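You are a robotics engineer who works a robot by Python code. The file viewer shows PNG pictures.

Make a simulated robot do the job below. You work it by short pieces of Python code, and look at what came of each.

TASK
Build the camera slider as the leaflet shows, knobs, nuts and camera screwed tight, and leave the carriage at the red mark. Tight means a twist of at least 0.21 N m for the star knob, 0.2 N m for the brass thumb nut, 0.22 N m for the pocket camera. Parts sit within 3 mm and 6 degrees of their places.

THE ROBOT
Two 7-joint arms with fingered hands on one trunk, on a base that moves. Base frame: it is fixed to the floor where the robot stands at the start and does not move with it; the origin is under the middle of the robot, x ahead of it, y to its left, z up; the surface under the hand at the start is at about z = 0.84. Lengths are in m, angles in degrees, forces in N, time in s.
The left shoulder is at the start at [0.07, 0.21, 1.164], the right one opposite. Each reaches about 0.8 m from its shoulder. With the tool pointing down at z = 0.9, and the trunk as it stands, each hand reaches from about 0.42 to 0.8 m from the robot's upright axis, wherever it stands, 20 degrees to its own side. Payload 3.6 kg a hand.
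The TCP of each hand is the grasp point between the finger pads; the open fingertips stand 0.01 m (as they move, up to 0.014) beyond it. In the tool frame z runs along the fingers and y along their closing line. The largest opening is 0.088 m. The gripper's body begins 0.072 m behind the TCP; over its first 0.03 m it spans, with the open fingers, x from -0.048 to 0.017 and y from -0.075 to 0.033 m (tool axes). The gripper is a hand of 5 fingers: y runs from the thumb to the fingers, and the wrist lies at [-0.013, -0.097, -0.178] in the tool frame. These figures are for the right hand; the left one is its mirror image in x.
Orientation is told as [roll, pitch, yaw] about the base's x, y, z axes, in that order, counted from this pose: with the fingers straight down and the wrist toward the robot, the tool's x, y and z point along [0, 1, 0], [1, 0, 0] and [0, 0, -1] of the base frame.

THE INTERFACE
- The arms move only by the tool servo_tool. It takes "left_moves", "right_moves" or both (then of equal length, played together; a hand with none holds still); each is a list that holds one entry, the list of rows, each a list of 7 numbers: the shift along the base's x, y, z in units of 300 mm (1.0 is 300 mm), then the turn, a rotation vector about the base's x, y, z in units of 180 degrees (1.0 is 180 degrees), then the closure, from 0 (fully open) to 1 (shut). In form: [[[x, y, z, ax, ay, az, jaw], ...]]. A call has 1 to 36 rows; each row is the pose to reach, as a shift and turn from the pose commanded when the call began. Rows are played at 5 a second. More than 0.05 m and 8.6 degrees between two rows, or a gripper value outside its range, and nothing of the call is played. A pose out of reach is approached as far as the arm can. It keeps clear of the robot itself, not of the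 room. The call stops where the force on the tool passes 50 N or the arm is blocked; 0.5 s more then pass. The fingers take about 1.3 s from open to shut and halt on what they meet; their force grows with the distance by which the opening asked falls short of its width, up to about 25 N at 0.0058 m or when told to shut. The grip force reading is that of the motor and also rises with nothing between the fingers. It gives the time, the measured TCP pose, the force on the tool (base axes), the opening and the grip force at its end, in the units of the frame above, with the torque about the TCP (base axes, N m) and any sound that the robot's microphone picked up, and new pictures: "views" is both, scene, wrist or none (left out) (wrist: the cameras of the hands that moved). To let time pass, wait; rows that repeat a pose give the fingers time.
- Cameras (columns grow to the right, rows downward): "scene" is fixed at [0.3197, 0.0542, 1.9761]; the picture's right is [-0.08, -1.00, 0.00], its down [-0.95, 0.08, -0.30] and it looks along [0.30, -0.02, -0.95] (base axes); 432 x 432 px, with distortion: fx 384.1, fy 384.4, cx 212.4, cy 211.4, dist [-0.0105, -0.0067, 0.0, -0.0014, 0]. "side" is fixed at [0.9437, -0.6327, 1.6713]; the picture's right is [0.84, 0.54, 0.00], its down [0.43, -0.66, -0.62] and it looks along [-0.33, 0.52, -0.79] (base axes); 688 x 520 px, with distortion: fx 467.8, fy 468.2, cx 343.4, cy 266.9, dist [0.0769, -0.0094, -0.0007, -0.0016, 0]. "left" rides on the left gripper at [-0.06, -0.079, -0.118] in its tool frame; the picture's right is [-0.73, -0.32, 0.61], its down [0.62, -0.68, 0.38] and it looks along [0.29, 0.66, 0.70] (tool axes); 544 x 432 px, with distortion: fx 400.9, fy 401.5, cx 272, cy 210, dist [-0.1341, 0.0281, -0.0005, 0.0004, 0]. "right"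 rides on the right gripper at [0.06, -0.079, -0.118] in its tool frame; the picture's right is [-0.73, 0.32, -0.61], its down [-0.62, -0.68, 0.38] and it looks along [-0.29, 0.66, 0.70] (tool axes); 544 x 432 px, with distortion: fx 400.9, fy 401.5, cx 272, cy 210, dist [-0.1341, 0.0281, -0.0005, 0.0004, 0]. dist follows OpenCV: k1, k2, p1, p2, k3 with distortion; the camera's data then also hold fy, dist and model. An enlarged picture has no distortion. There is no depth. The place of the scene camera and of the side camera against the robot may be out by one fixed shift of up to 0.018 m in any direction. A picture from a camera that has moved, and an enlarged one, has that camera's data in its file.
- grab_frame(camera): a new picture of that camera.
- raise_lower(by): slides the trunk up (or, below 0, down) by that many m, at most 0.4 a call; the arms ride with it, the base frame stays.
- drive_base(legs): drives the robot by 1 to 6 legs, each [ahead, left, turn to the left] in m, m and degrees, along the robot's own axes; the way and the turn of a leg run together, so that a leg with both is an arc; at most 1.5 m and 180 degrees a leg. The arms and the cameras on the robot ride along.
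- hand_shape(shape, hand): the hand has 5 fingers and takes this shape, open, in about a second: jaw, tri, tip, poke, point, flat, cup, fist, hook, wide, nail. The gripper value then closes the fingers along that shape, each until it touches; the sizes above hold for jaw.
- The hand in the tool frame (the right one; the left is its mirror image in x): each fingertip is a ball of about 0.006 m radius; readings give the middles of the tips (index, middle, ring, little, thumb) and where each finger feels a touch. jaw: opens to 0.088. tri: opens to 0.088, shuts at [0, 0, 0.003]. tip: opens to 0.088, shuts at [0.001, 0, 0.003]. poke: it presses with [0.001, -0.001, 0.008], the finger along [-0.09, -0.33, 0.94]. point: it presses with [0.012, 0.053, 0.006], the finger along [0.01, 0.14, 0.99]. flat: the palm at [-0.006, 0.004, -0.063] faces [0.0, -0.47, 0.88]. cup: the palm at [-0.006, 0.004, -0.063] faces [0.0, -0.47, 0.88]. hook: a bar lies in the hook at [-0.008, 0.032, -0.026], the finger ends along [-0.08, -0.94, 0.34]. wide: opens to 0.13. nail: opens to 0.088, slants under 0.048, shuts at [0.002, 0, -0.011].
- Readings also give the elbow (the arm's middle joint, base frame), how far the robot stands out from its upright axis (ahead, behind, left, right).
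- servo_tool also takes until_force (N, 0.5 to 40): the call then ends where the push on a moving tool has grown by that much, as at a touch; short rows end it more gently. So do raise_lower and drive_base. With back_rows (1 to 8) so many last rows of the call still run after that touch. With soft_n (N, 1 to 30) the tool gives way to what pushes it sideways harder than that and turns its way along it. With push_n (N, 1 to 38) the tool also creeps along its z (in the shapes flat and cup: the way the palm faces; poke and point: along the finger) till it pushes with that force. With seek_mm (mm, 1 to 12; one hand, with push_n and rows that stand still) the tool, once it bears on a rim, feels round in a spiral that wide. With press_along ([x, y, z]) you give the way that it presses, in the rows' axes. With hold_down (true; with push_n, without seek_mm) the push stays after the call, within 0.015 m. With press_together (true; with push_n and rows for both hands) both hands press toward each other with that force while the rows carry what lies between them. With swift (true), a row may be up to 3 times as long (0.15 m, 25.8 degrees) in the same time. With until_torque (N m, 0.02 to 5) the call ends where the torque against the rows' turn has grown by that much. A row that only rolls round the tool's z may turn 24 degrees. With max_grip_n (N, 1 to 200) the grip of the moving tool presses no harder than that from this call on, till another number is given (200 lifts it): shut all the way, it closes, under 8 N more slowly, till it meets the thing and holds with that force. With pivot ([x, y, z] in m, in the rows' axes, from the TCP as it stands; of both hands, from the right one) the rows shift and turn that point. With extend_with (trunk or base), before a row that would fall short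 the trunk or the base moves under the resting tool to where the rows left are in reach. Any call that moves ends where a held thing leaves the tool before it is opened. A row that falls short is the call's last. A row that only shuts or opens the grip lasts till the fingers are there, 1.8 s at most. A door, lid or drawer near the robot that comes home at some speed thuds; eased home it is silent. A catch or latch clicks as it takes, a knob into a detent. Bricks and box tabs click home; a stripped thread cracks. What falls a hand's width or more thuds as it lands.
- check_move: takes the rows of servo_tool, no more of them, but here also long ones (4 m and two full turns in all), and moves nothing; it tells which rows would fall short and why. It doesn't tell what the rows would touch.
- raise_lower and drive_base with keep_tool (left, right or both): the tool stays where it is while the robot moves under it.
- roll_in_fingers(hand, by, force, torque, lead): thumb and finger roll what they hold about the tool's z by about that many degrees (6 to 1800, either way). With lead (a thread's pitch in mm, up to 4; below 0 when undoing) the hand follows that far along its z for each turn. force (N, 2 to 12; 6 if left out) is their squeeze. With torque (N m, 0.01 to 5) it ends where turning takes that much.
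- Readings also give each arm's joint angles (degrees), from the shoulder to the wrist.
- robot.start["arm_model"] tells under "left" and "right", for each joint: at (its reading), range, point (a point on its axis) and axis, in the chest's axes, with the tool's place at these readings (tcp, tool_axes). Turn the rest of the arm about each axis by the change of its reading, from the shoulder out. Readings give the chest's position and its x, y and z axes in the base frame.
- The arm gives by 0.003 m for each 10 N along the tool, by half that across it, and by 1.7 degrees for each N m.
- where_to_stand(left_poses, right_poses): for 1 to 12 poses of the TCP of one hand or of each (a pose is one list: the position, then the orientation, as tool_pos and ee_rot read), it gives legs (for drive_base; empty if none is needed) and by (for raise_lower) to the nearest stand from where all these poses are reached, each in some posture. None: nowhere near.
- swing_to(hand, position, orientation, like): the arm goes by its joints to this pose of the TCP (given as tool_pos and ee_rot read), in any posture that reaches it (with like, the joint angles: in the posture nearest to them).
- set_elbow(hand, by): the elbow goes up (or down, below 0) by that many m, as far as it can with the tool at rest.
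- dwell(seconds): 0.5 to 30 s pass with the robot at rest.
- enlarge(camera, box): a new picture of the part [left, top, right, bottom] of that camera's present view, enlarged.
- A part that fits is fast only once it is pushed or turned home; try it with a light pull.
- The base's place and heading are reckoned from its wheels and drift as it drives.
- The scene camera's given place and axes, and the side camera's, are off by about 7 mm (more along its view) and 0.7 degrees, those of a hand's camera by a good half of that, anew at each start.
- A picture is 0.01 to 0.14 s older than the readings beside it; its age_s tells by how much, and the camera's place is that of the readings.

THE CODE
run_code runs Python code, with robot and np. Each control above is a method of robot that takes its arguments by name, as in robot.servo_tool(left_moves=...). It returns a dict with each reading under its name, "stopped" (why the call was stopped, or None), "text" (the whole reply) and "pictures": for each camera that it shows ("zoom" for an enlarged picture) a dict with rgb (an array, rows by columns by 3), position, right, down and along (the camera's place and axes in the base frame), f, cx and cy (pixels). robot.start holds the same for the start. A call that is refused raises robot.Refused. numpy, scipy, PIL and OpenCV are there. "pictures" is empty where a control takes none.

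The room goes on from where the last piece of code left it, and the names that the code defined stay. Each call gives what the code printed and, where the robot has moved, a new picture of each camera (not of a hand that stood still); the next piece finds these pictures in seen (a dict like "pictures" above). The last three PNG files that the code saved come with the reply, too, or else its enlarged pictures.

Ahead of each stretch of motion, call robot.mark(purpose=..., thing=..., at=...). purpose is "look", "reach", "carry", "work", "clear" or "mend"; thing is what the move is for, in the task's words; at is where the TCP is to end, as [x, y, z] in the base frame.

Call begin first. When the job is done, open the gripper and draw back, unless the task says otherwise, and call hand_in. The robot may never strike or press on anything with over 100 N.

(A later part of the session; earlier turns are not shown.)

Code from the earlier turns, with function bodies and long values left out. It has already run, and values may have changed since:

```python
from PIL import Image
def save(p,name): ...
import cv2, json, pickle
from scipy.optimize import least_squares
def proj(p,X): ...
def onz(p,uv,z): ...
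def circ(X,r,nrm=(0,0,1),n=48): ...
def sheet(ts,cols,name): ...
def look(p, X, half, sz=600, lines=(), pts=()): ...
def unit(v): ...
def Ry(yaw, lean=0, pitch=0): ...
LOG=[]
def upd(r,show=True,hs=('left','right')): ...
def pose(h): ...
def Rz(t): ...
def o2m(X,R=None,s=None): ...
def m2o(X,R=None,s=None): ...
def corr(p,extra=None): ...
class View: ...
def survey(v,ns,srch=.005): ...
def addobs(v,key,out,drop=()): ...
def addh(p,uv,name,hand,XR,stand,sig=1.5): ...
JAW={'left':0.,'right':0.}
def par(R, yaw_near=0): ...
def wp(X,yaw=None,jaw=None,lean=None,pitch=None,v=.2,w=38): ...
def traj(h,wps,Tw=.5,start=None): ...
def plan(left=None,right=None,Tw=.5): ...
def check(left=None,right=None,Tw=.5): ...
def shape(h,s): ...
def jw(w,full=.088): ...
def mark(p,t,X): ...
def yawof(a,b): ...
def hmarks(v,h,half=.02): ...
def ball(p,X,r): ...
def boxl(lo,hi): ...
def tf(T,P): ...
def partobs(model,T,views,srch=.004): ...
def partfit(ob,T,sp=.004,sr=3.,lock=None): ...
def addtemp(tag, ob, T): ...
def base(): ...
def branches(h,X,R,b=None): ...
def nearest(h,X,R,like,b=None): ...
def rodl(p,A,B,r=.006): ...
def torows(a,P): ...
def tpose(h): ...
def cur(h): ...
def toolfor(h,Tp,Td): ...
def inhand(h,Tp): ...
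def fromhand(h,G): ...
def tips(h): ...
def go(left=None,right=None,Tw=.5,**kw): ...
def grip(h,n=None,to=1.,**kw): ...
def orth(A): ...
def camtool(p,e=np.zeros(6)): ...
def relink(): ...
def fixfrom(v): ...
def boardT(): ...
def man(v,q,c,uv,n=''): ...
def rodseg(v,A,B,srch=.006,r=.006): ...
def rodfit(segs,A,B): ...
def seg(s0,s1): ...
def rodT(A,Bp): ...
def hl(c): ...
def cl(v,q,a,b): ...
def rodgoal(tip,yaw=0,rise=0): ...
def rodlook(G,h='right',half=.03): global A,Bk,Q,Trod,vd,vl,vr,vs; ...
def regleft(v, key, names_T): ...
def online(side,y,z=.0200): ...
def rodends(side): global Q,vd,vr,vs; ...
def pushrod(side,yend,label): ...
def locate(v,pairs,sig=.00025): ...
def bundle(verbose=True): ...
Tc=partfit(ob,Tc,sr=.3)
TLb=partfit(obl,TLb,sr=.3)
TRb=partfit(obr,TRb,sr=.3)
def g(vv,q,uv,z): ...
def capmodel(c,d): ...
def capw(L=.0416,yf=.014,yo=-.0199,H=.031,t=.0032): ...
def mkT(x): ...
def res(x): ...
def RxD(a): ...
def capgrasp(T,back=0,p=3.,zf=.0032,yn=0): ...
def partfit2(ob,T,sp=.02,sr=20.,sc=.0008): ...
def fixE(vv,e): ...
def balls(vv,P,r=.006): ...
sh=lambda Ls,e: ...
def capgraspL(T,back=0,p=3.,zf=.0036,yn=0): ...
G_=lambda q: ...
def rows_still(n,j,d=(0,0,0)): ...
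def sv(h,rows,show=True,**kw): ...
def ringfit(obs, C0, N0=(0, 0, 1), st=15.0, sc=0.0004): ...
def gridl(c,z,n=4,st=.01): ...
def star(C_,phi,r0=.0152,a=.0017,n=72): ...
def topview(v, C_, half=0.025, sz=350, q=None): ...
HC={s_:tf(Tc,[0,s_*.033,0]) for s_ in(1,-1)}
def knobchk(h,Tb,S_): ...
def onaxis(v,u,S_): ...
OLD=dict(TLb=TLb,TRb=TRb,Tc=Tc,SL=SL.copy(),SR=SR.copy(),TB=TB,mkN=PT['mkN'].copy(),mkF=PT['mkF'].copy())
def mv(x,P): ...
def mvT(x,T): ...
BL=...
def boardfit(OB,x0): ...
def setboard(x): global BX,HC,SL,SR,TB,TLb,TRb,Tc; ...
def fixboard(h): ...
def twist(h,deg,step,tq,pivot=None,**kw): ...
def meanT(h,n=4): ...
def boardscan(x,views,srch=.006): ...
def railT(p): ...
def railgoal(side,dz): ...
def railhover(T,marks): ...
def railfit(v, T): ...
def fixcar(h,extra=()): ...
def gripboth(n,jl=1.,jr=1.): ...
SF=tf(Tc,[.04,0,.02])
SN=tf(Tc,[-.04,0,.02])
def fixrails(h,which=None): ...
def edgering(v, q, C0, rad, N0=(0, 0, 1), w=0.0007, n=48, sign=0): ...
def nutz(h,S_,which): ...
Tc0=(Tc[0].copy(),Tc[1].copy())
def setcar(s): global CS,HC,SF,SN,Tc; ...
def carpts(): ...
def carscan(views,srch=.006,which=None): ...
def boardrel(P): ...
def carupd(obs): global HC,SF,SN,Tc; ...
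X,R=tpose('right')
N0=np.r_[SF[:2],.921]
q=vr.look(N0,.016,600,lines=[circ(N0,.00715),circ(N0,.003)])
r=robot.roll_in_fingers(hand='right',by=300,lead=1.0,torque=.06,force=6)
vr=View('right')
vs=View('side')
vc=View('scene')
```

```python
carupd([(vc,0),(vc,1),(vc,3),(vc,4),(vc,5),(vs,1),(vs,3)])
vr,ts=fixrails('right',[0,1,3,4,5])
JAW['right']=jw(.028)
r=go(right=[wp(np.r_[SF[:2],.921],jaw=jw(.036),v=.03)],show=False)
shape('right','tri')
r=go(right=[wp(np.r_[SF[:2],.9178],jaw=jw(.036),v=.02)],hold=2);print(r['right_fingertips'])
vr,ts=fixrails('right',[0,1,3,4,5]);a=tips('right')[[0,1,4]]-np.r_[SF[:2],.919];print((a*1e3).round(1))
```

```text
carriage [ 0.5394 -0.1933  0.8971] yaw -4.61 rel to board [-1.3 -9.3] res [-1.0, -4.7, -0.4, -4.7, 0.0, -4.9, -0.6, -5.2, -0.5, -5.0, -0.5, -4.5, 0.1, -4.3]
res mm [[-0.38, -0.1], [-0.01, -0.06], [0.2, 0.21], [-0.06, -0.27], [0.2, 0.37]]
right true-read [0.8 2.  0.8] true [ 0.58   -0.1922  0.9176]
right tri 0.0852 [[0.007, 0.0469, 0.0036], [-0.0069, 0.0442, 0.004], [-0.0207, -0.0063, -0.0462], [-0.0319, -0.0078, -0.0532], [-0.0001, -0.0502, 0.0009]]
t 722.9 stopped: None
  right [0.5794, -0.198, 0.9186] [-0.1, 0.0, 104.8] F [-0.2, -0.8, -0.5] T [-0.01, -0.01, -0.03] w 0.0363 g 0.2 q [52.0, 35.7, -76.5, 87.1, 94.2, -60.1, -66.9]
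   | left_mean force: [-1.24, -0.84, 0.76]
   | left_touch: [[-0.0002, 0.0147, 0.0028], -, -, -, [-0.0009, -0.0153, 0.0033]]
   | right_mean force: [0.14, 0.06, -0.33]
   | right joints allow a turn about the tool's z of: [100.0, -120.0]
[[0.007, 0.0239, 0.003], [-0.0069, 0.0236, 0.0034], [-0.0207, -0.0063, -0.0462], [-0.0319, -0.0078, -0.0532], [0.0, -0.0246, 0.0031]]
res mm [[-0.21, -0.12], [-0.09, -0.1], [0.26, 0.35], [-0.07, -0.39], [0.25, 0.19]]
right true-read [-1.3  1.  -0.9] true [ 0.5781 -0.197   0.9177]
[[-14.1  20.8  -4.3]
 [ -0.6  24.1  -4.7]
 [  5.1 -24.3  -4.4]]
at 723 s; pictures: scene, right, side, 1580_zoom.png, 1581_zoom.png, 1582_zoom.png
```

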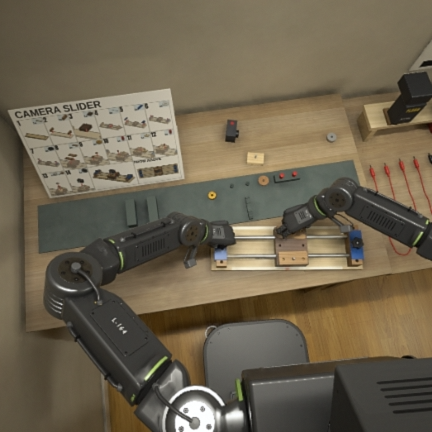

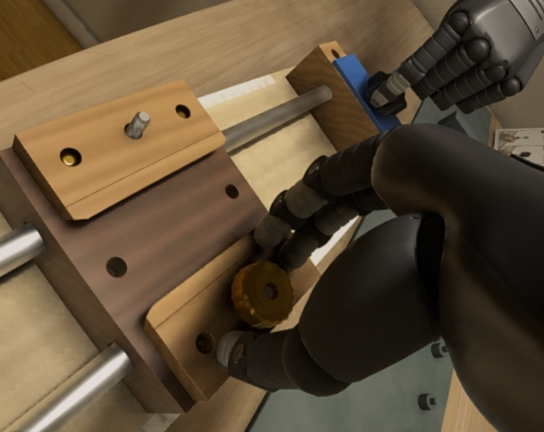

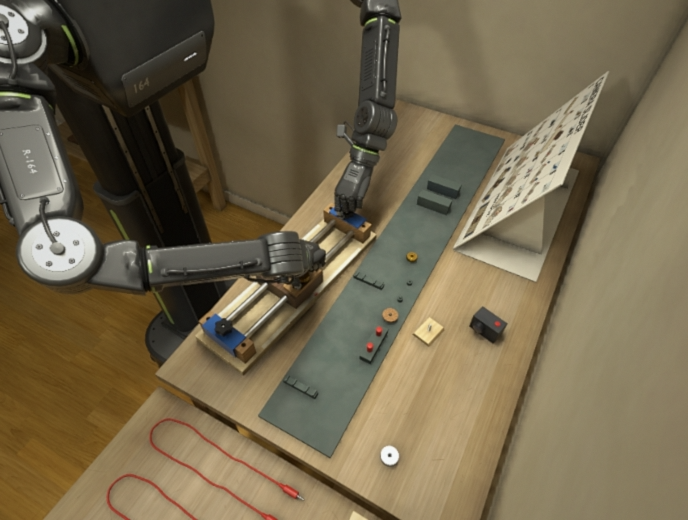

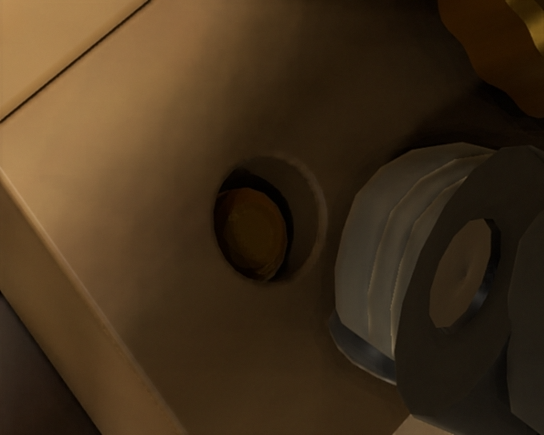

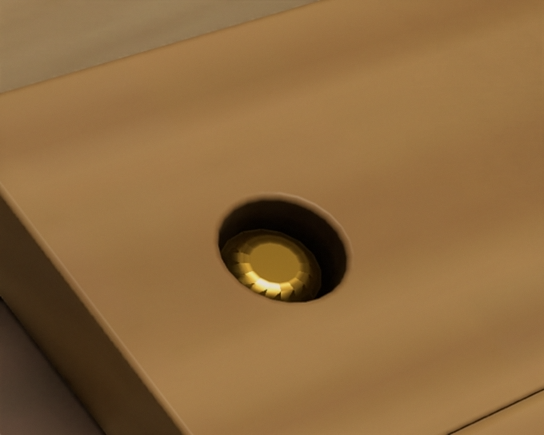

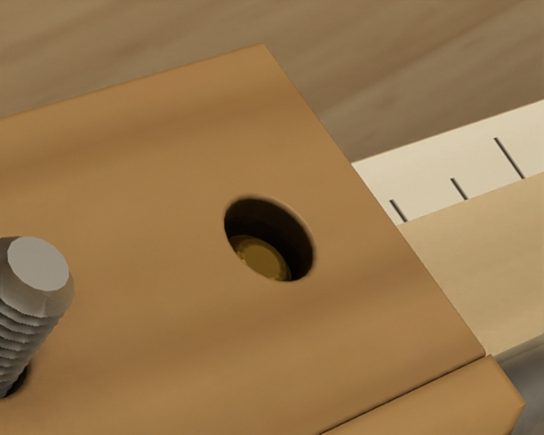

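```python
r=robot.servo_tool(right_moves=[[[.0012/.3,.0008/.3,0,0,0,0,JAW['right']],[.0012/.3,.0008/.3,0,0,0,0,1.]]],views='none',max_grip_n=24);JAW['right']=1.;upd(r,True,('right',));print(r['right_fingertips'])
def tqz(h,n=3):
    T=[]
    for i in range(n):
        r=robot.dwell(seconds=.5);upd(r,False);T.append(r[h+'_ft_torque'][2])
    print('Tz',T,np.mean(T).round(3),'F',r[h+'_mean force']);return np.mean(T)
r=twist('right',70,2,.27);print(r['right_fingertips'])
```

```text
t 724.9 stopped: None
  right [0.5793, -0.1989, 0.918] [-0.1, 0.1, 104.8] F [1.4, -1.7, 0.2] T [0.0, 0.01, 0.0] w 0.0157 g 23.1 q [52.0, 35.5, -76.5, 86.8, 94.2, -60.2, -67.0]
   | left_touch: [[-0.0001, 0.0152, 0.0036], -, -, -, [0.0003, -0.0157, 0.0024]]
   | right_touch: [[0.0072, 0.0108, 0.003], [-0.0061, 0.0119, 0.0035], -, -, [0.0005, -0.0114, 0.0018]]
   | right joints allow a turn about the tool's z of: [100.0, -120.0]
[[0.0085, 0.0135, 0.0039], [-0.0079, 0.0142, 0.0037], [-0.0211, -0.0064, -0.0512], [-0.0304, -0.0079, -0.0564], [-0.0003, -0.0146, 0.0027]]
t 732.4 stopped: None
  right [0.58, -0.1985, 0.9171] [0.2, -0.1, 35.2] F [1.3, -0.1, 0.4] T [0.01, -0.03, 0.15] w 0.0143 g 23.9 q [33.7, 39.7, -66.0, 110.8, 27.3, -56.4, 32.8]
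   | left_touch: [[0.0015, 0.0154, 0.0024], -, -, -, [0.0007, -0.0141, 0.0022]]
   | right_touch: [[0.0071, 0.0093, 0.0018], [-0.0071, 0.0106, 0.0039], -, -, [-0.0018, -0.01, 0.0016]]
   | right joints allow a turn about the tool's z of: [30.0, -190.0]
turned 69.6
[[0.0089, 0.0117, 0.0014], [-0.0096, 0.0151, 0.0034], [-0.0207, -0.0046, -0.055], [-0.0307, -0.0055, -0.059], [-0.0029, -0.0136, 0.0022]]
at 732 s; pictures: scene, right, side
```

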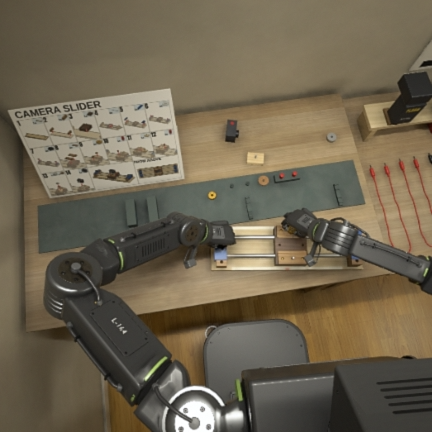

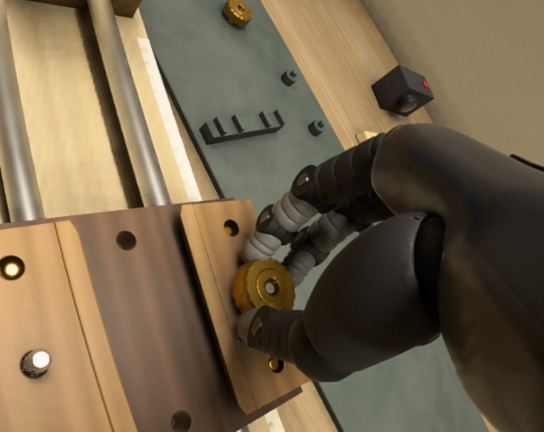

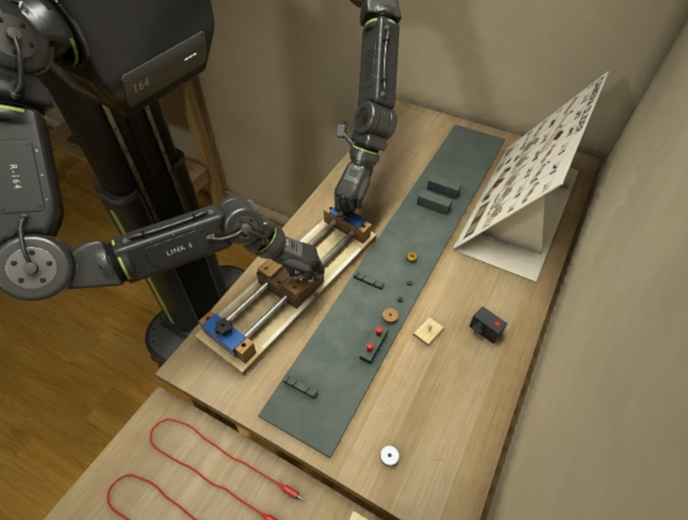

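```python
c=robot.check_move(right_moves=[[[0,0,0,0,0,-(i+1)*2/180,1.] for i in range(30)]]);print(c['text'])
if 'every row' in c['text']:
    r=twist('right',56,2,.16);print(r['right_fingertips']);tqz('right',2)
```

```text
every row is in reach
right fingertips at the last pose, as now bent (base frame): [[0.594, -0.194, 0.915], [0.59, -0.212, 0.914], [0.567, -0.214, 0.972], [0.562, -0.223, 0.976], [0.566, -0.194, 0.915]]
t 734.9 stopped: stopped in row 11 (right hand): the held thing left the tool; the commanded pose is now the measured one
  right [0.5792, -0.1961, 0.9175] [0.2, -0.1, 17.9] F [-0.4, 1.1, 0.0] T [-0.02, -0.01, 0.01] w 0.0 g 9.0 q [29.1, 35.4, -63.0, 112.5, 14.0, -67.8, 50.1]
   | left_touch: [[0.0008, 0.0149, 0.003], -, -, -, [0.0006, -0.016, 0.0018]]
   | right joints allow a turn about the tool's z of: [20.0, -210.0]
   | stopped in row 11 (right hand): the held thing left the tool; the commanded pose is now the measured one
turned 17.3
[[0.0057, 0.002, 0.0016], [-0.0064, 0.0026, 0.0033], [-0.0217, -0.0057, -0.047], [-0.0305, -0.0072, -0.0522], [0.0145, 0.0048, -0.0022]]
Tz [0.01, 0.03] 0.02 F [0.2, 0.2, 0.02]
at 736 s; pictures: scene, right, side
```

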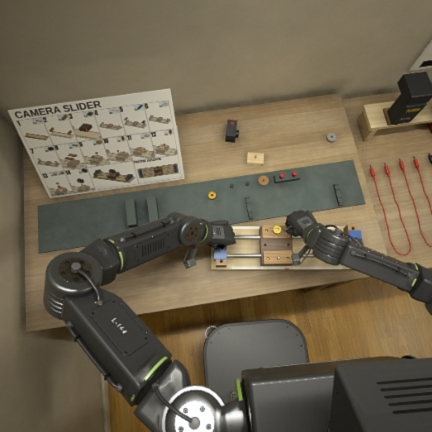

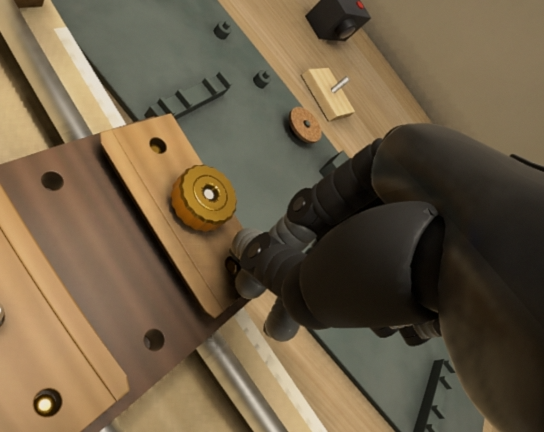

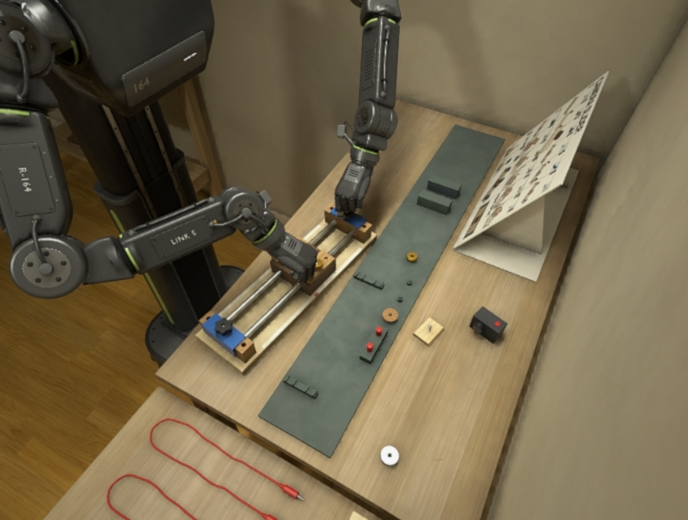

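```python
vs=View('side');vc=View('scene');vr=View('right')
q=vc.look(Tc[0]+[0,.03,0],.08,700);Image.fromarray(topview(vc,Tc[0]+[0,.03,0],.08,800,q=vc.look(Tc[0]+[0,.03,0],.11,900))).save('a.png')
print(Tc[0])
```

```text
[ 0.5394 -0.1933  0.8971]
at 736 s; pictures: a.png
```

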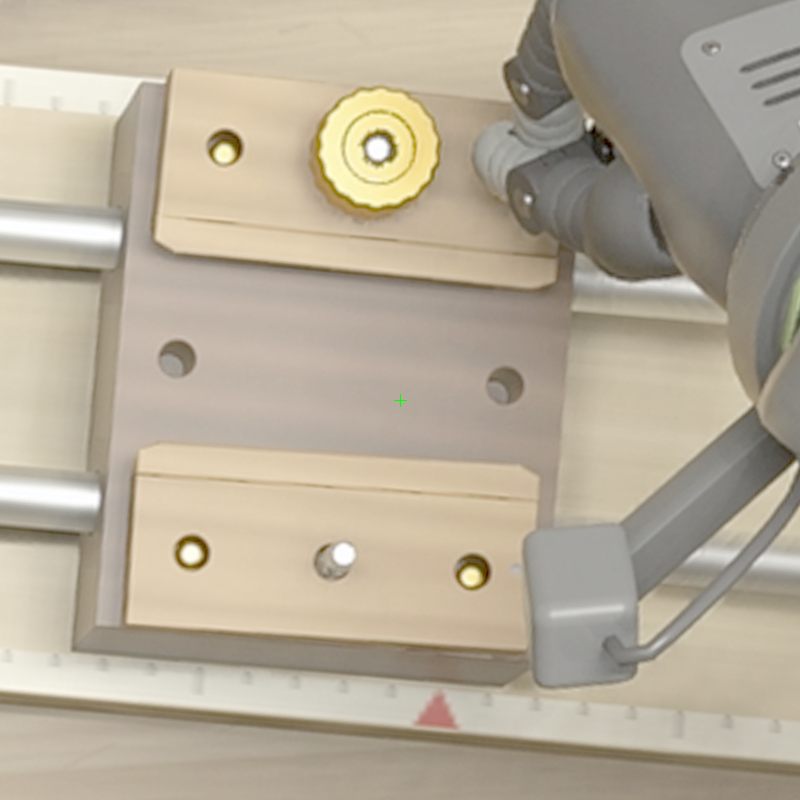

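```python
Tc=(np.array([.545,-.1515,.8971]),Tc[1]);HC={s_:tf(Tc,[0,s_*.033,0]) for s_ in(1,-1)}
carupd([(vc,0),(vc,1),(vc,2),(vc,4),(vc,5)])
OB=boardscan(BX,(vs,vc),.005);print([(o[0].cam,o[1],((onz(o[0].c(),o[2],BL[o[1]][0][2])-mv(BX,BL[o[1]][0]))[:2]*1e3).round(1).tolist()) for o in OB if o[3]>1.9 and o[1][0]!='c'])
vr,ts=fixrails('right',[0,1,2,4])
mark('mend','brass thumb nut',np.r_[SF[:2],.9178])
X=cur('right')[:3];JAW['right']=1.
WR=[wp(X+[0,-.004,.022],jaw=.9,v=.08),wp(np.r_[SF[:2]+[0,-.012],.944],yaw=85,lean=0,pitch=0,jaw=jw(.038)),wp(np.r_[SF[:2],.934],yaw=118,v=.05),wp(np.r_[SF[:2],.9178],jaw=jw(.036),v=.04)]
c=check(right=WR)
```

```text
carriage [ 0.5451 -0.1515  0.8971] yaw -4.63 rel to board [ 0.9 32.9] res [0.3, 0.2, 0.4, 0.0, -0.6, 0.0, -0.8, 0.1, 0.5, -0.2]
[('side', 'Ln', [1.7, 0.8]), ('side', 'Lf', [2.2, 0.0]), ('side', 'Rf', [0.0, 0.3]), ('scene', 'Ln', [2.1, 0.9]), ('scene', 'Rf', [-0.4, 0.5])]
res mm [[0.09, -0.15], [0.24, -0.24], [-0.09, 0.06], [-0.13, 0.66]]
right true-read [ 0.2  0.4 -0.8] true [ 0.5793 -0.1961  0.9171]
20 rows: every row is in reach
right fingertips at the last pose, as now bent (base frame): [[0.581, -0.159, 0.917], [0.599, -0.161, 0.923], [0.607, -0.151, 0.97], [0.615, -0.148, 0.975], [0.568, -0.155, 0.922]]
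at 736 s; pictures: scene, side, c.png
```

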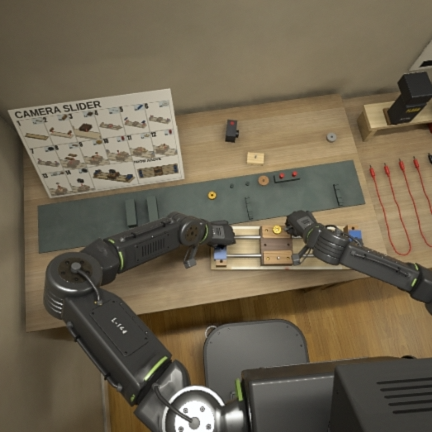

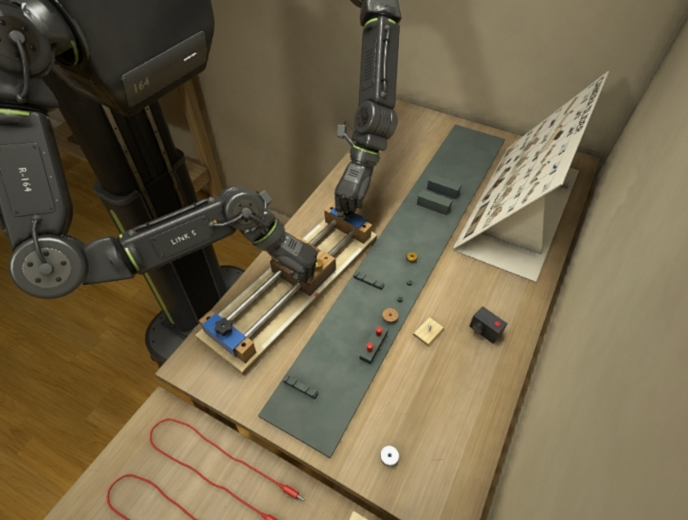

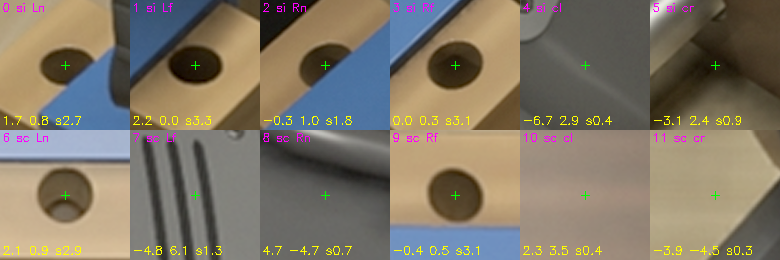

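```python
def boardupd(OB,keep=None):
    global Tc,HC
    k=(Tc,HC);setboard(boardfit([o[:3] for j,o in enumerate(OB) if (o[3]>2.1 if keep is None else j in keep) and o[1][0]!='c'],BX));Tc,HC=k
boardupd(OB)
r=go(right=WR,hold=1);print(r['right_fingertips'])
vr,ts=fixrails('right',[0,1,3,4,5]);a=tips('right')[[0,1,4]]-np.r_[SF[:2],.919];print((a*1e3).round(1),((a[0]+a[1])/4+a[2]/2)*1e3)
```

```text
board shift mm [10.3 -1.6] turn -5.01 res [-0.3, 0.0, 0.2, -0.2, 0.2, -0.1, 0.0, 0.2, -0.2, 0.1]
t 740.7 stopped: None
  right [0.5863, -0.1554, 0.9171] [-0.2, -0.1, 118.2] F [0.1, 0.3, 0.2] T [-0.03, 0.01, -0.02] w 0.0374 g 0.1 q [53.9, 24.9, -75.7, 76.8, 95.4, -69.2, -78.0]
   | left_touch: [[0.0012, 0.0153, 0.0032], -, -, -, [0.002, -0.0143, 0.002]]
   | right joints allow a turn about the tool's z of: [110.0, -70.0]
[[0.008, 0.0246, 0.0037], [-0.0073, 0.0236, 0.0036], [-0.0206, -0.0062, -0.0454], [-0.0305, -0.007, -0.0515], [0.0002, -0.0241, 0.0018]]
res mm [[-0.04, -0.12], [0.24, -0.04], [0.24, 0.35], [-0.26, -0.5], [-0.07, 0.16]]
right true-read [-0.1  1.2  1.1] true [ 0.5862 -0.1542  0.9182]
[[-17.4  18.4  -4.5]
 [ -3.5  24.7  -4.4]
 [ 12.4 -20.8  -2.6]] [ 0.9837  0.3689 -3.5404]
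at 741 s; pictures: scene, right, side, 1615_zoom.png, 1616_zoom.png, 1617_zoom.png
```

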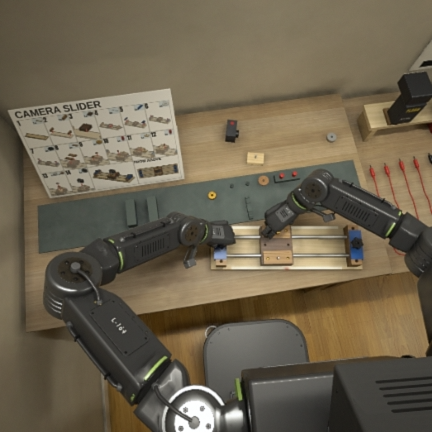

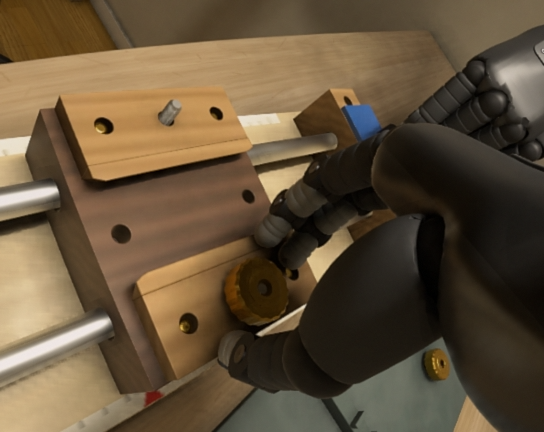

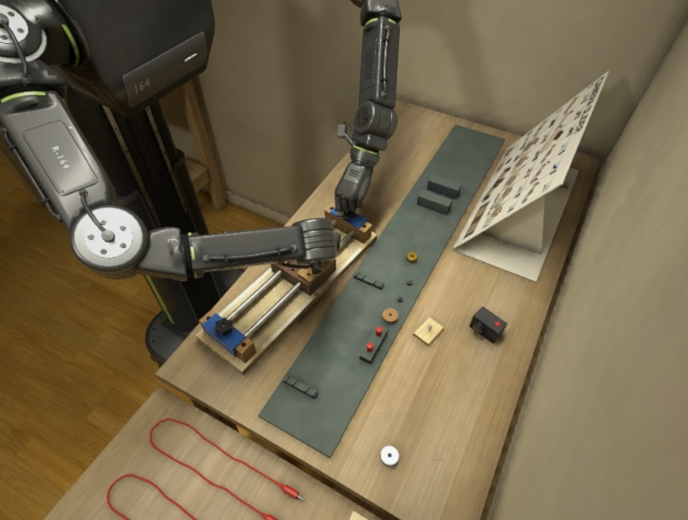

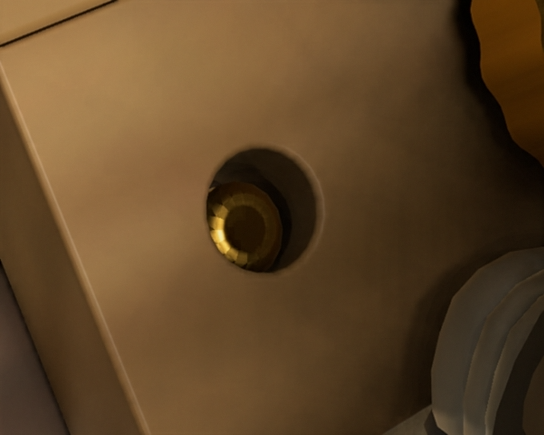

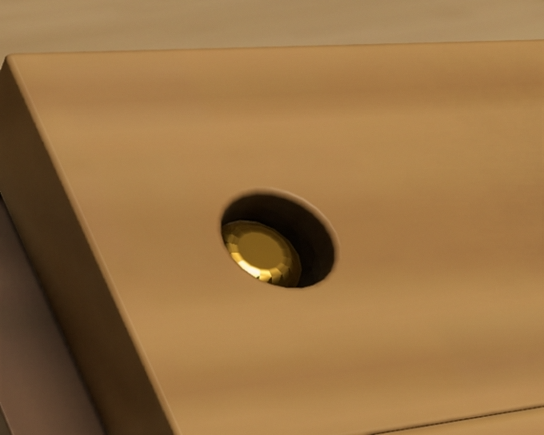

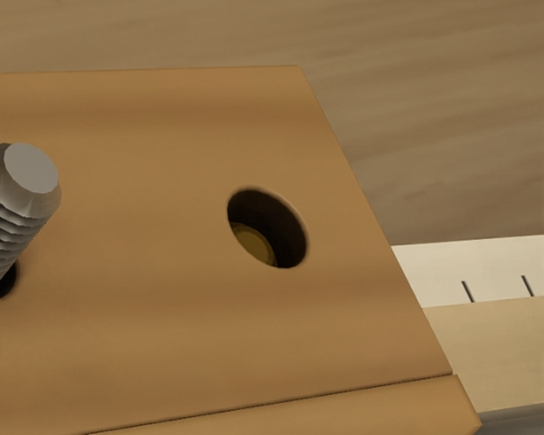

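```python
mark('work','brass thumb nut',np.r_[SF[:2],.9175])
dd=[-.001/.3,-.0004/.3,-.0008/.3,0,0,0]
r=robot.servo_tool(right_moves=[[dd+[JAW['right']],dd+[1.]]],views='none',max_grip_n=24);JAW['right']=1.;upd(r,True,('right',));print(r['right_fingertips'])
r=twist('right',40,2,.29);print(r['right_fingertips']);tqz('right',2)
```

```text
t 742.2 stopped: None
  right [0.5842, -0.1555, 0.9181] [-0.2, -0.1, 118.2] F [-1.6, -0.8, 0.5] T [0.0, -0.04, 0.0] w 0.0191 g 14.5 q [53.7, 25.2, -75.7, 77.4, 95.3, -69.1, -77.8]
   | left_touch: [[0.0015, 0.0151, 0.0034], -, -, -, [0.0031, -0.0147, 0.0022]]
   | right_touch: [[0.0044, 0.0097, 0.0026], [-0.0075, 0.0103, 0.0028], -, -, [-0.0014, -0.0131, 0.0015]]
   | right joints allow a turn about the tool's z of: [110.0, -70.0]
[[0.0069, 0.0126, 0.0027], [-0.0079, 0.0131, 0.0034], [-0.0211, -0.006, -0.0484], [-0.03, -0.0069, -0.0529], [-0.0002, -0.0162, 0.0019]]
t 748.6 stopped: stopped in row 20 (right hand): the held thing left the tool; the commanded pose is now the measured one
  right [0.5855, -0.155, 0.9174] [0.1, -0.3, 79.8] F [1.1, 1.0, 0.5] T [0.0, 0.01, 0.05] w 0.0053 g 22.7 q [48.5, 34.1, -75.9, 94.4, 72.9, -48.3, -29.3]
   | left_touch: [[0.0012, 0.0149, 0.0027], -, -, -, [0.0013, -0.0143, 0.0028]]
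   | right_touch: [-, [-0.0069, -0.0089, -0.0008], -, -, -]
   | right joints allow a turn about the tool's z of: [70.0, -110.0]
   | stopped in row 20 (right hand): the held thing left the tool; the commanded pose is now the measured one
turned 38.4
[[0.005, 0.004, 0.0014], [-0.0083, -0.0053, -0.0044], [-0.022, -0.0042, -0.055], [-0.031, -0.0055, -0.0588], [0.0124, 0.0089, -0.0062]]
Tz [0.02, -0.02] 0.0 F [-0.06, -0.03, 0.04]
at 750 s; pictures: scene, right, side
```

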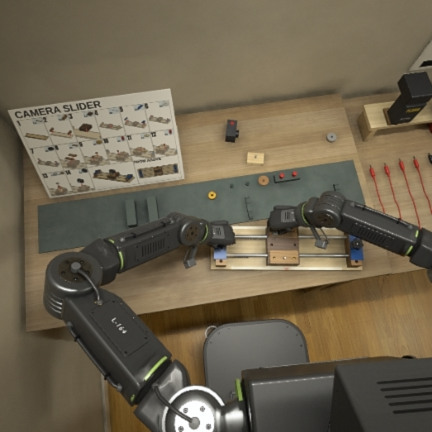

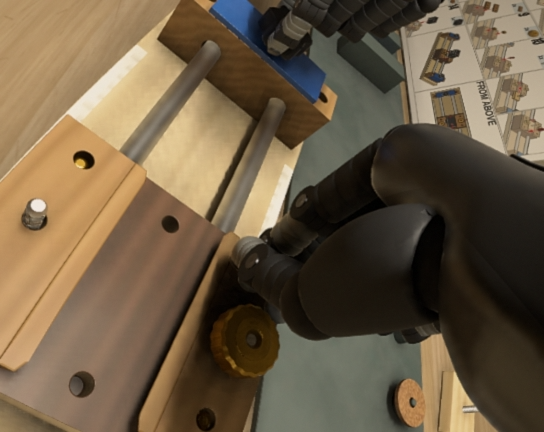

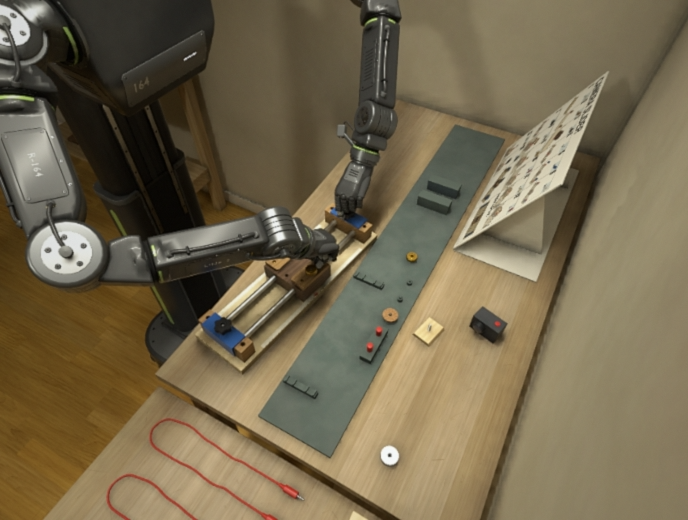

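```python
vr_old=vr;SF_old=SF.copy()
vs=View('side');vc=View('scene');vr=View('right')
Tc=(tf(Tc,[0,-.02,0]),Tc[1]);HC={s_:tf(Tc,[0,s_*.033,0]) for s_ in(1,-1)}
o=carscan([vc,vs],.008);Image.open('c.png').save('b.png')
OB=boardscan(BX,(vs,vc),.005)
```

```text
at 750 s; pictures: b.png, c.png
```

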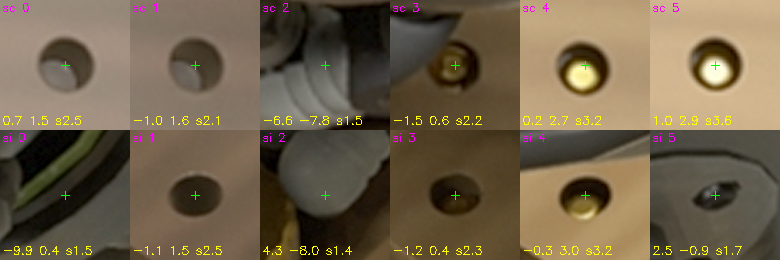

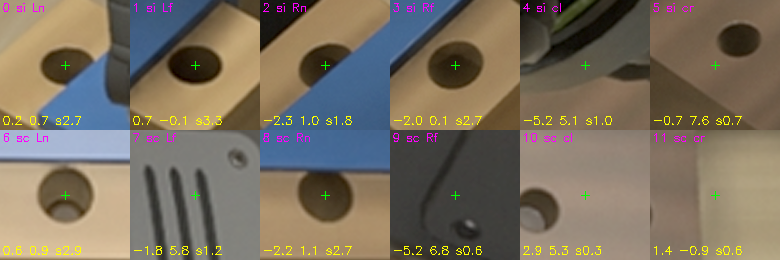

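```python
boardupd(OB);Tc_old=Tc
carupd([(vc,0),(vc,1),(vs,1)])
vr,ts=fixrails('right',[0,1])
Nn=np.r_[SF[:2],.919];No=np.r_[SF_old[:2],.919]
qo=look(vr_old.c(vr_old.full),No,.024,500)
a=topview(vr_old,No,.015,500,q=qo);b=topview(vr,Nn,.015,500);sheet([a,b],2,'a.png')
```

```text
board shift mm [ 9.5 -1.2] turn -5.42 res [-0.4, -0.0, 0.2, -0.1, 0.2, -0.2, 0.0, 0.2, -0.1, 0.1]
carriage [ 0.5435 -0.1699  0.8971] yaw -6.09 rel to board [ 0.6 13.3] res [0.8, 1.5, -0.9, 1.6, -0.9, 1.6]
res mm [[-0.02, 0.02], [0.02, -0.1]]
right true-read [-0.6  1.4  0.3] true [ 0.5847 -0.154   0.9175]
at 750 s; pictures: a.png
```

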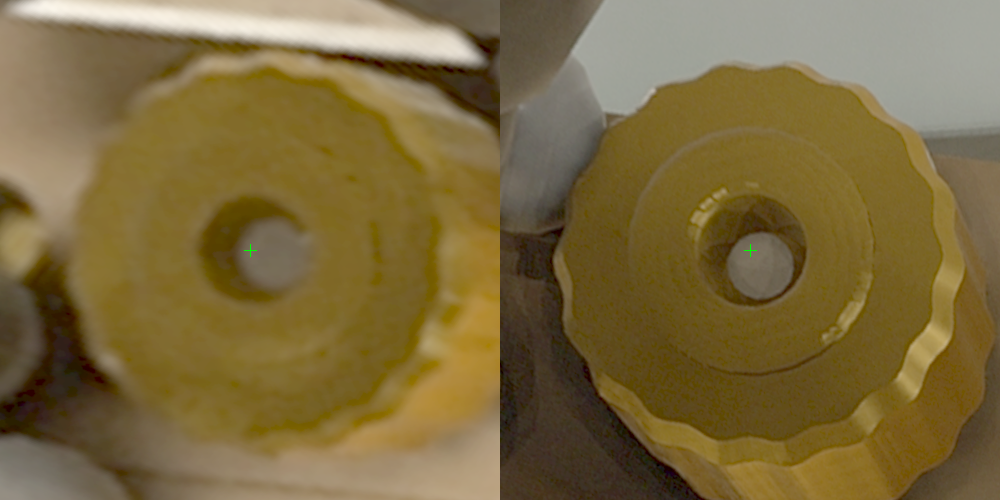

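```python
def flute(v,N0,sec=None):
    q=v.look(N0,.016,600);g=cv2.GaussianBlur(q['clean'].astype(np.float32),(0,0),1.0);th=np.radians(np.arange(0,360,1.));rr=np.linspace(.0098,.0128,61)
    P_=np.stack([N0[0]+np.outer(np.cos(th),rr),N0[1]+np.outer(np.sin(th),rr),np.full((360,61),N0[2]-.0004)],-1);uv=proj(q,P_.reshape(-1,3)).reshape(360,61,2).astype(np.float32)
    im=cv2.remap(g,uv[...,0],uv[...,1],cv2.INTER_LINEAR);return cv2.resize((255*(im/255)**.55).astype(np.uint8).transpose(1,0,2)[::-1].copy(),(1440,122))
FL=[flute(vr,Nn)]
mark('mend','brass thumb nut',np.r_[SF[:2],.917])
X=cur('right')[:3]
r=go(right=[wp(X+[0,.002,.016],jaw=.9,v=.06),wp(np.r_[SF[:2],.942],yaw=112,lean=0,pitch=0,jaw=.6)],show=False)
shape('right','jaw')
R=Ry(112);off=R@np.array([.002,0,0])
r=go(right=[wp(np.r_[(SF+off)[:2],.932],jaw=jw(.038),v=.02),wp(np.r_[(SF+off)[:2],.9172],jaw=jw(.036),v=.03)],hold=1);print(r['right_fingertips'])
vr,ts=fixrails('right',[0,1]);X,R=tpose('right');a=(tips('right')-np.r_[SF[:2],.919])@R;print((a*1e3).round(1))
```

```text
right jaw 0.0802 [[0.0048, 0.0489, 0.0018], [-0.0094, 0.0506, 0.004], [-0.023, 0.0427, 0.0026], [-0.0347, 0.0407, -0.0127], [-0.0003, -0.0503, 0.0012]]
t 755.6 stopped: None
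  right [0.5793, -0.1751, 0.9174] [-0.1, -0.2, 112.1] F [-0.7, -0.8, -0.1] T [0.02, -0.01, -0.01] w 0.036 g 0.1 q [51.7, 29.9, -74.5, 82.0, 93.9, -65.8, -72.9]
   | left_touch: [[0.0013, 0.0143, 0.0022], -, -, -, [0.0008, -0.0152, 0.0017]]
   | right_touch: [-, -, -, -, [0.003, -0.0271, 0.0094]]
   | right joints allow a turn about the tool's z of: [110.0, -110.0]
[[0.0048, 0.0243, 0.0031], [-0.0094, 0.0251, 0.0022], [-0.0235, 0.0244, -0.0003], [-0.0359, 0.0253, -0.0101], [-0.0004, -0.0238, 0.0011]]
res mm [[-0.08, -0.0], [0.08, -0.03]]
right true-read [ 0.6  0.9 -0.5] true [ 0.5799 -0.1742  0.9169]
[[  8.   25.5   5.2]
 [ -6.2  26.3   4.3]
 [-20.3  25.6   1.8]
 [-32.7  26.5  -8. ]
 [  2.8 -22.6   3.2]]
at 756 s; pictures: scene, right, side, 1643_zoom.png, 1644_zoom.png
```

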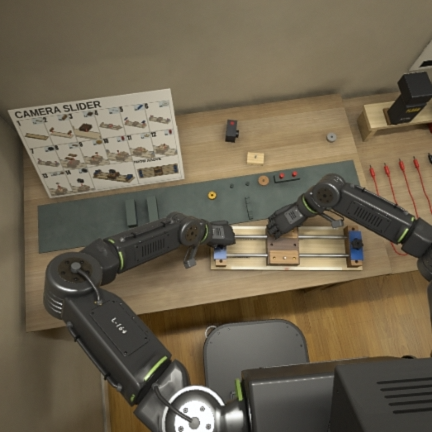

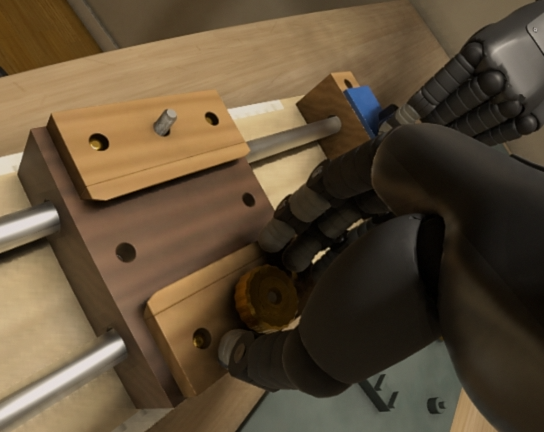

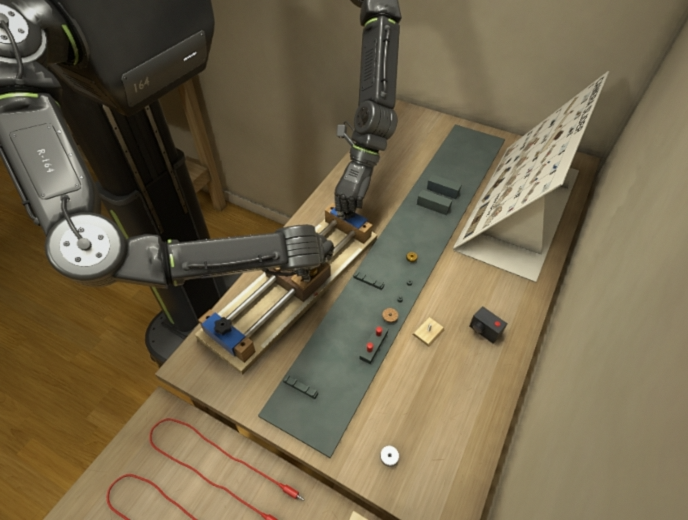

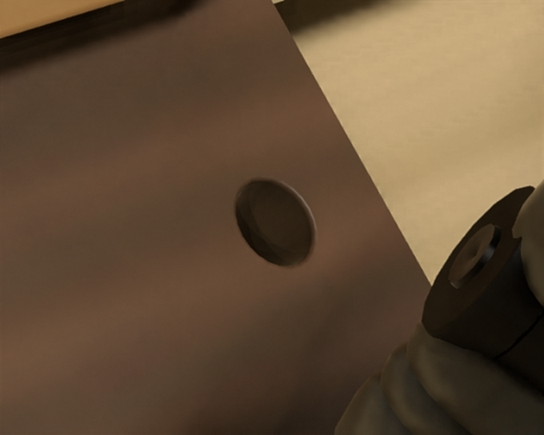

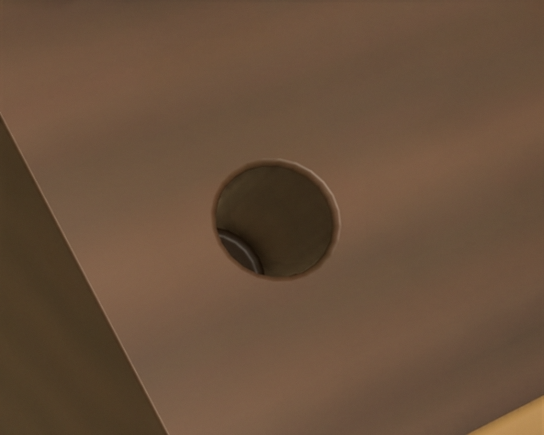

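```python
mark('work','brass thumb nut',np.r_[SF[:2],.917])
d_=R@np.array([-.0008,-.001,0]);dd=list(d_/.3)+[0,0,0]
r=robot.servo_tool(right_moves=[[dd+[JAW['right']],dd+[1.],dd+[1.]]],views='none',max_grip_n=17);JAW['right']=1.;upd(r,True,('right',));print(r['right_fingertips'])
def step(h,deg,st=3):
    n=int(round(deg/st));r=robot.servo_tool(**{h+'_moves':[[[0,0,0,0,0,-(i+1)*deg/n/180,1.] for i in range(n)]]},views='none');upd(r,False)
    print('yaw',r[h+'_ee_rot'][2],'Tz',r[h+'_ft_torque'][2],'F',r[h+'_ft_force'],'g',r[h+'_finger_force'],'tips',(np.array(r[h+'_fingertips'])[[0,1,4]]*1e3).round(1).tolist(),'touch',r.get(h+'_touch'),r['stopped']);return r
r=step('right',12)
vr=View('right');X,R=tpose('right');save(vr.look(np.r_[SF[:2],.917],.025,700),'a.png')
```

```text
t 757.6 stopped: None
  right [0.5823, -0.1763, 0.9175] [-0.1, -0.3, 112.1] F [-0.5, -1.3, 1.0] T [0.08, 0.0, -0.04] w 0.0166 g 12.5 q [51.7, 29.9, -74.4, 81.7, 94.1, -65.9, -73.3]
   | left_mean force: [-0.96, -0.81, -0.29]
   | left_touch: [[0.001, 0.014, 0.0025], -, -, -, [0.0005, -0.0157, 0.0019]]
   | right_mean force: [-0.25, -1.0, 1.21]
   | right_touch: [[0.0034, 0.0106, 0.0038], [-0.0083, 0.0126, 0.0031], -, -, [-0.0012, -0.01, 0.0022]]
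   | right joints allow a turn about the tool's z of: [110.0, -110.0]
[[0.0058, 0.0132, 0.0036], [-0.0095, 0.0161, 0.0031], [-0.0227, 0.0088, 0.0004], [-0.0364, 0.0105, -0.0103], [0.0004, -0.0138, 0.0019]]
yaw 100.3 Tz 0.06 F [-4.0, -0.2, 1.3] g 17.0 tips [[5.4, 12.5, 3.1], [-9.6, 17.7, 4.0], [-0.1, -12.6, 1.6]] touch [[0.0029, 0.0096, 0.0028], [-0.0097, 0.0146, 0.0041], None, None, [-0.0033, -0.0097, 0.0018]] None
at 759 s; pictures: scene, right, side, a.png
```

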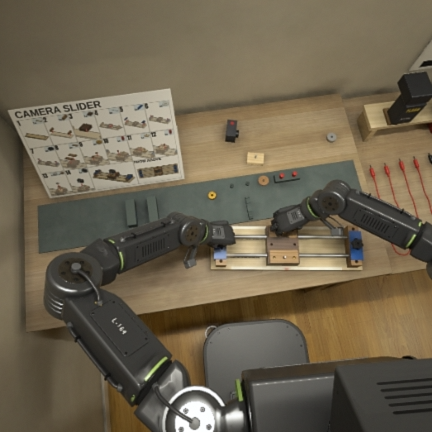

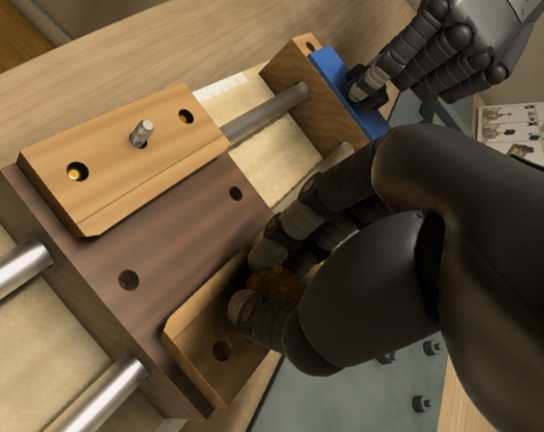

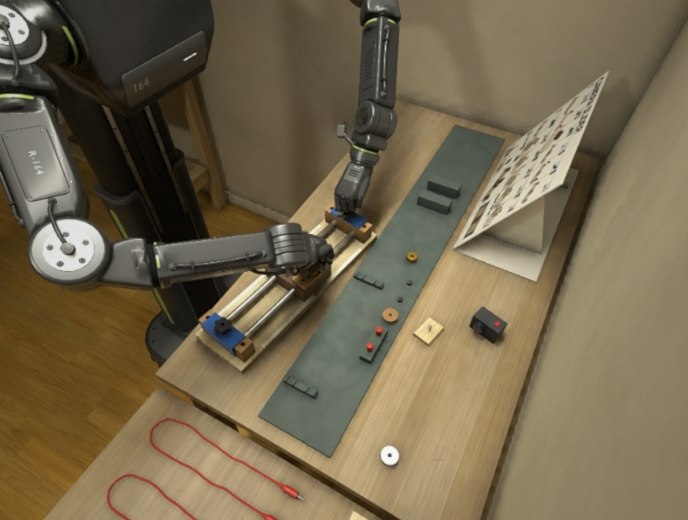

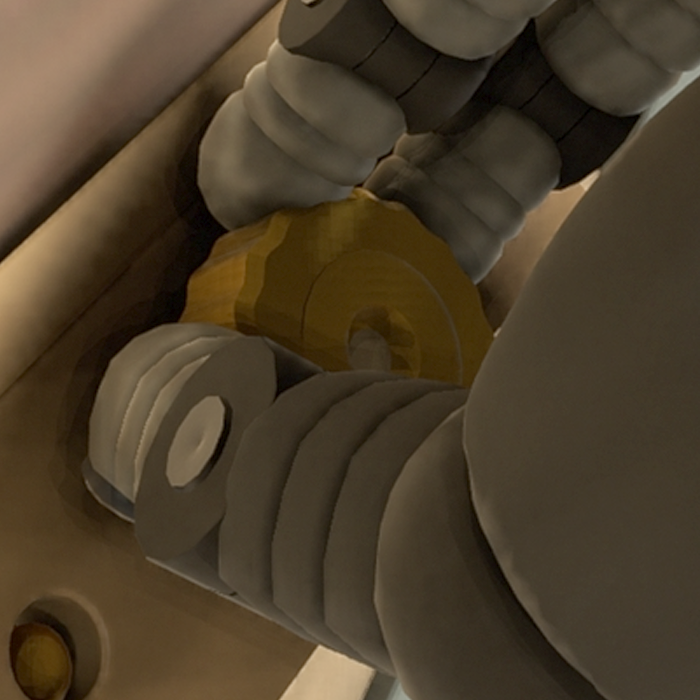

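```python
for i,l in enumerate(LOG):
    if 'fingers rolled' in l:
        print(i,l['t'],l['text'].split('\n')[-3:], [ (h,l[h+'_ee_rot'],l[h+'_tool_pos']) for h in('left','right')])
        print('    before',LOG[i-1]['t'],[(h,LOG[i-1].get(h+'_ee_rot')) for h in('left','right')])
vs=View('side');vc=View('scene')
OB=boardscan(BX,(vs,vc),.006)
```

```text
120 404.7 ['chest axes: [[1.0, -0.0035, -0.0023], [0.0035, 1.0, 0.0004], [0.0023, -0.0004, 1.0]]', 'fingers rolled: 1094.0', 'strokes: 30'] [('left', [0.1, 0.1, -85.2], [0.5332, 0.0066, 0.9213]), ('right', [-0.3, 0.1, 85.0], [0.5349, -0.3728, 0.9358])]
    before 345.4 [('left', [0.1, 0.1, -85.2]), ('right', [-0.3, 0.1, 85.0])]
121 443.0 ['chest axes: [[1.0, -0.0034, -0.0023], [0.0034, 1.0, 0.0004], [0.0023, -0.0004, 1.0]]', 'fingers rolled: 736.0', 'strokes: 18'] [('left', [0.1, 0.1, -85.2], [0.5331, 0.0059, 0.922]), ('right', [-0.3, 0.1, 85.0], [0.5349, -0.3727, 0.9358])]
    before 404.7 [('left', [0.1, 0.1, -85.2]), ('right', [-0.3, 0.1, 85.0])]
133 513.2 ['chest axes: [[1.0, -0.0035, -0.0023], [0.0035, 1.0, 0.0004], [0.0023, -0.0004, 1.0]]', 'fingers rolled: 901.0', 'strokes: 22'] [('left', [-0.3, -0.2, -117.0], [0.5554, 0.0048, 0.9207]), ('right', [-0.3, 0.1, 85.0], [0.5283, -0.376, 0.9221])]
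    before 469.4 [('left', [-0.3, -0.2, -117.1]), ('right', [-0.3, 0.0, 85.0])]
134 526.1 ['fingers rolled: 156.0', 'strokes: 5', 'stopped: the twist at the wrist rose to the torque asked for'] [('left', [-0.3, -0.2, -117.0], [0.5554, 0.0048, 0.9208]), ('right', [-0.3, 0.1, 85.0], [0.5282, -0.376, 0.9218])]
    before 513.2 [('left', [-0.3, -0.2, -117.0]), ('right', [-0.3, 0.1, 85.0])]
180 702.0 ['chest axes: [[1.0, -0.0035, -0.0027], [0.0035, 1.0, 0.0], [0.0027, 0.0, 1.0]]', 'fingers rolled: 1096.0', 'strokes: 30'] [('left', [0.1, 0.2, -87.3], [0.5564, 0.0042, 0.922]), ('right', [0.0, -0.1, 104.9], [0.5827, -0.1852, 0.9196])]
    before 642.7 [('left', [0.1, 0.2, -87.4]), ('right', [0.0, -0.1, 104.9])]
182 717.2 ['fingers rolled: 156.0', 'strokes: 5', 'stopped: the twist at the wrist rose to the torque asked for'] [('left', [0.1, 0.2, -87.3], [0.5564, 0.0042, 0.9216]), ('right', [0.0, -0.1, 104.9], [0.5792, -0.1942, 0.9168])]
    before 703.9 [('left', [0.1, 0.2, -87.3]), ('right', [0.0, -0.1, 104.9])]
at 759 s; pictures: c.png
```

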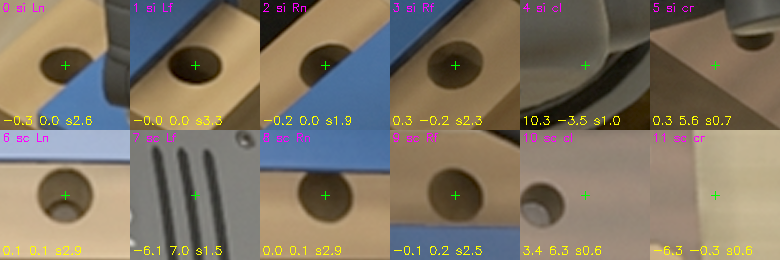

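```python
def nutc(h,r):
    T=[np.array(t) for t in np.array(r[h+'_touch'],dtype=object) if t is not None] if False else None
r=robot.servo_tool(right_moves=[[[.001/.3,0,0,0,0,-3/180,1.],[.002/.3,0,0,0,0,-6/180,1.]]],views='none',max_grip_n=23);upd(r,False)
def rep(h,r): print('yaw',r[h+'_ee_rot'][2],'Tz',r[h+'_ft_torque'][2],'F',r[h+'_ft_force'],'g',r[h+'_finger_force'],'tips',(np.array(r[h+'_fingertips'])[[0,1,2,4]]*1e3).round(1).tolist(),'touch',r.get(h+'_touch'),r['stopped'])
rep('right',r)
vr=View('right');X,R=tpose('right');save(vr.look(X,.025,700),'a.png')
```

```text
yaw 94.5 Tz 0.1 F [-9.2, 3.8, -0.4] g 22.8 tips [[4.0, 5.4, 1.2], [-9.4, 11.8, 3.2], [-23.2, 6.6, 0.8], [6.6, 2.2, -2.6]] touch [None, [-0.0097, 0.0087, 0.0027], [-0.0191, 0.0037, -0.0004], None, [0.0037, 0.0023, 0.0007]] None
at 760 s; pictures: scene, right, side, a.png
```

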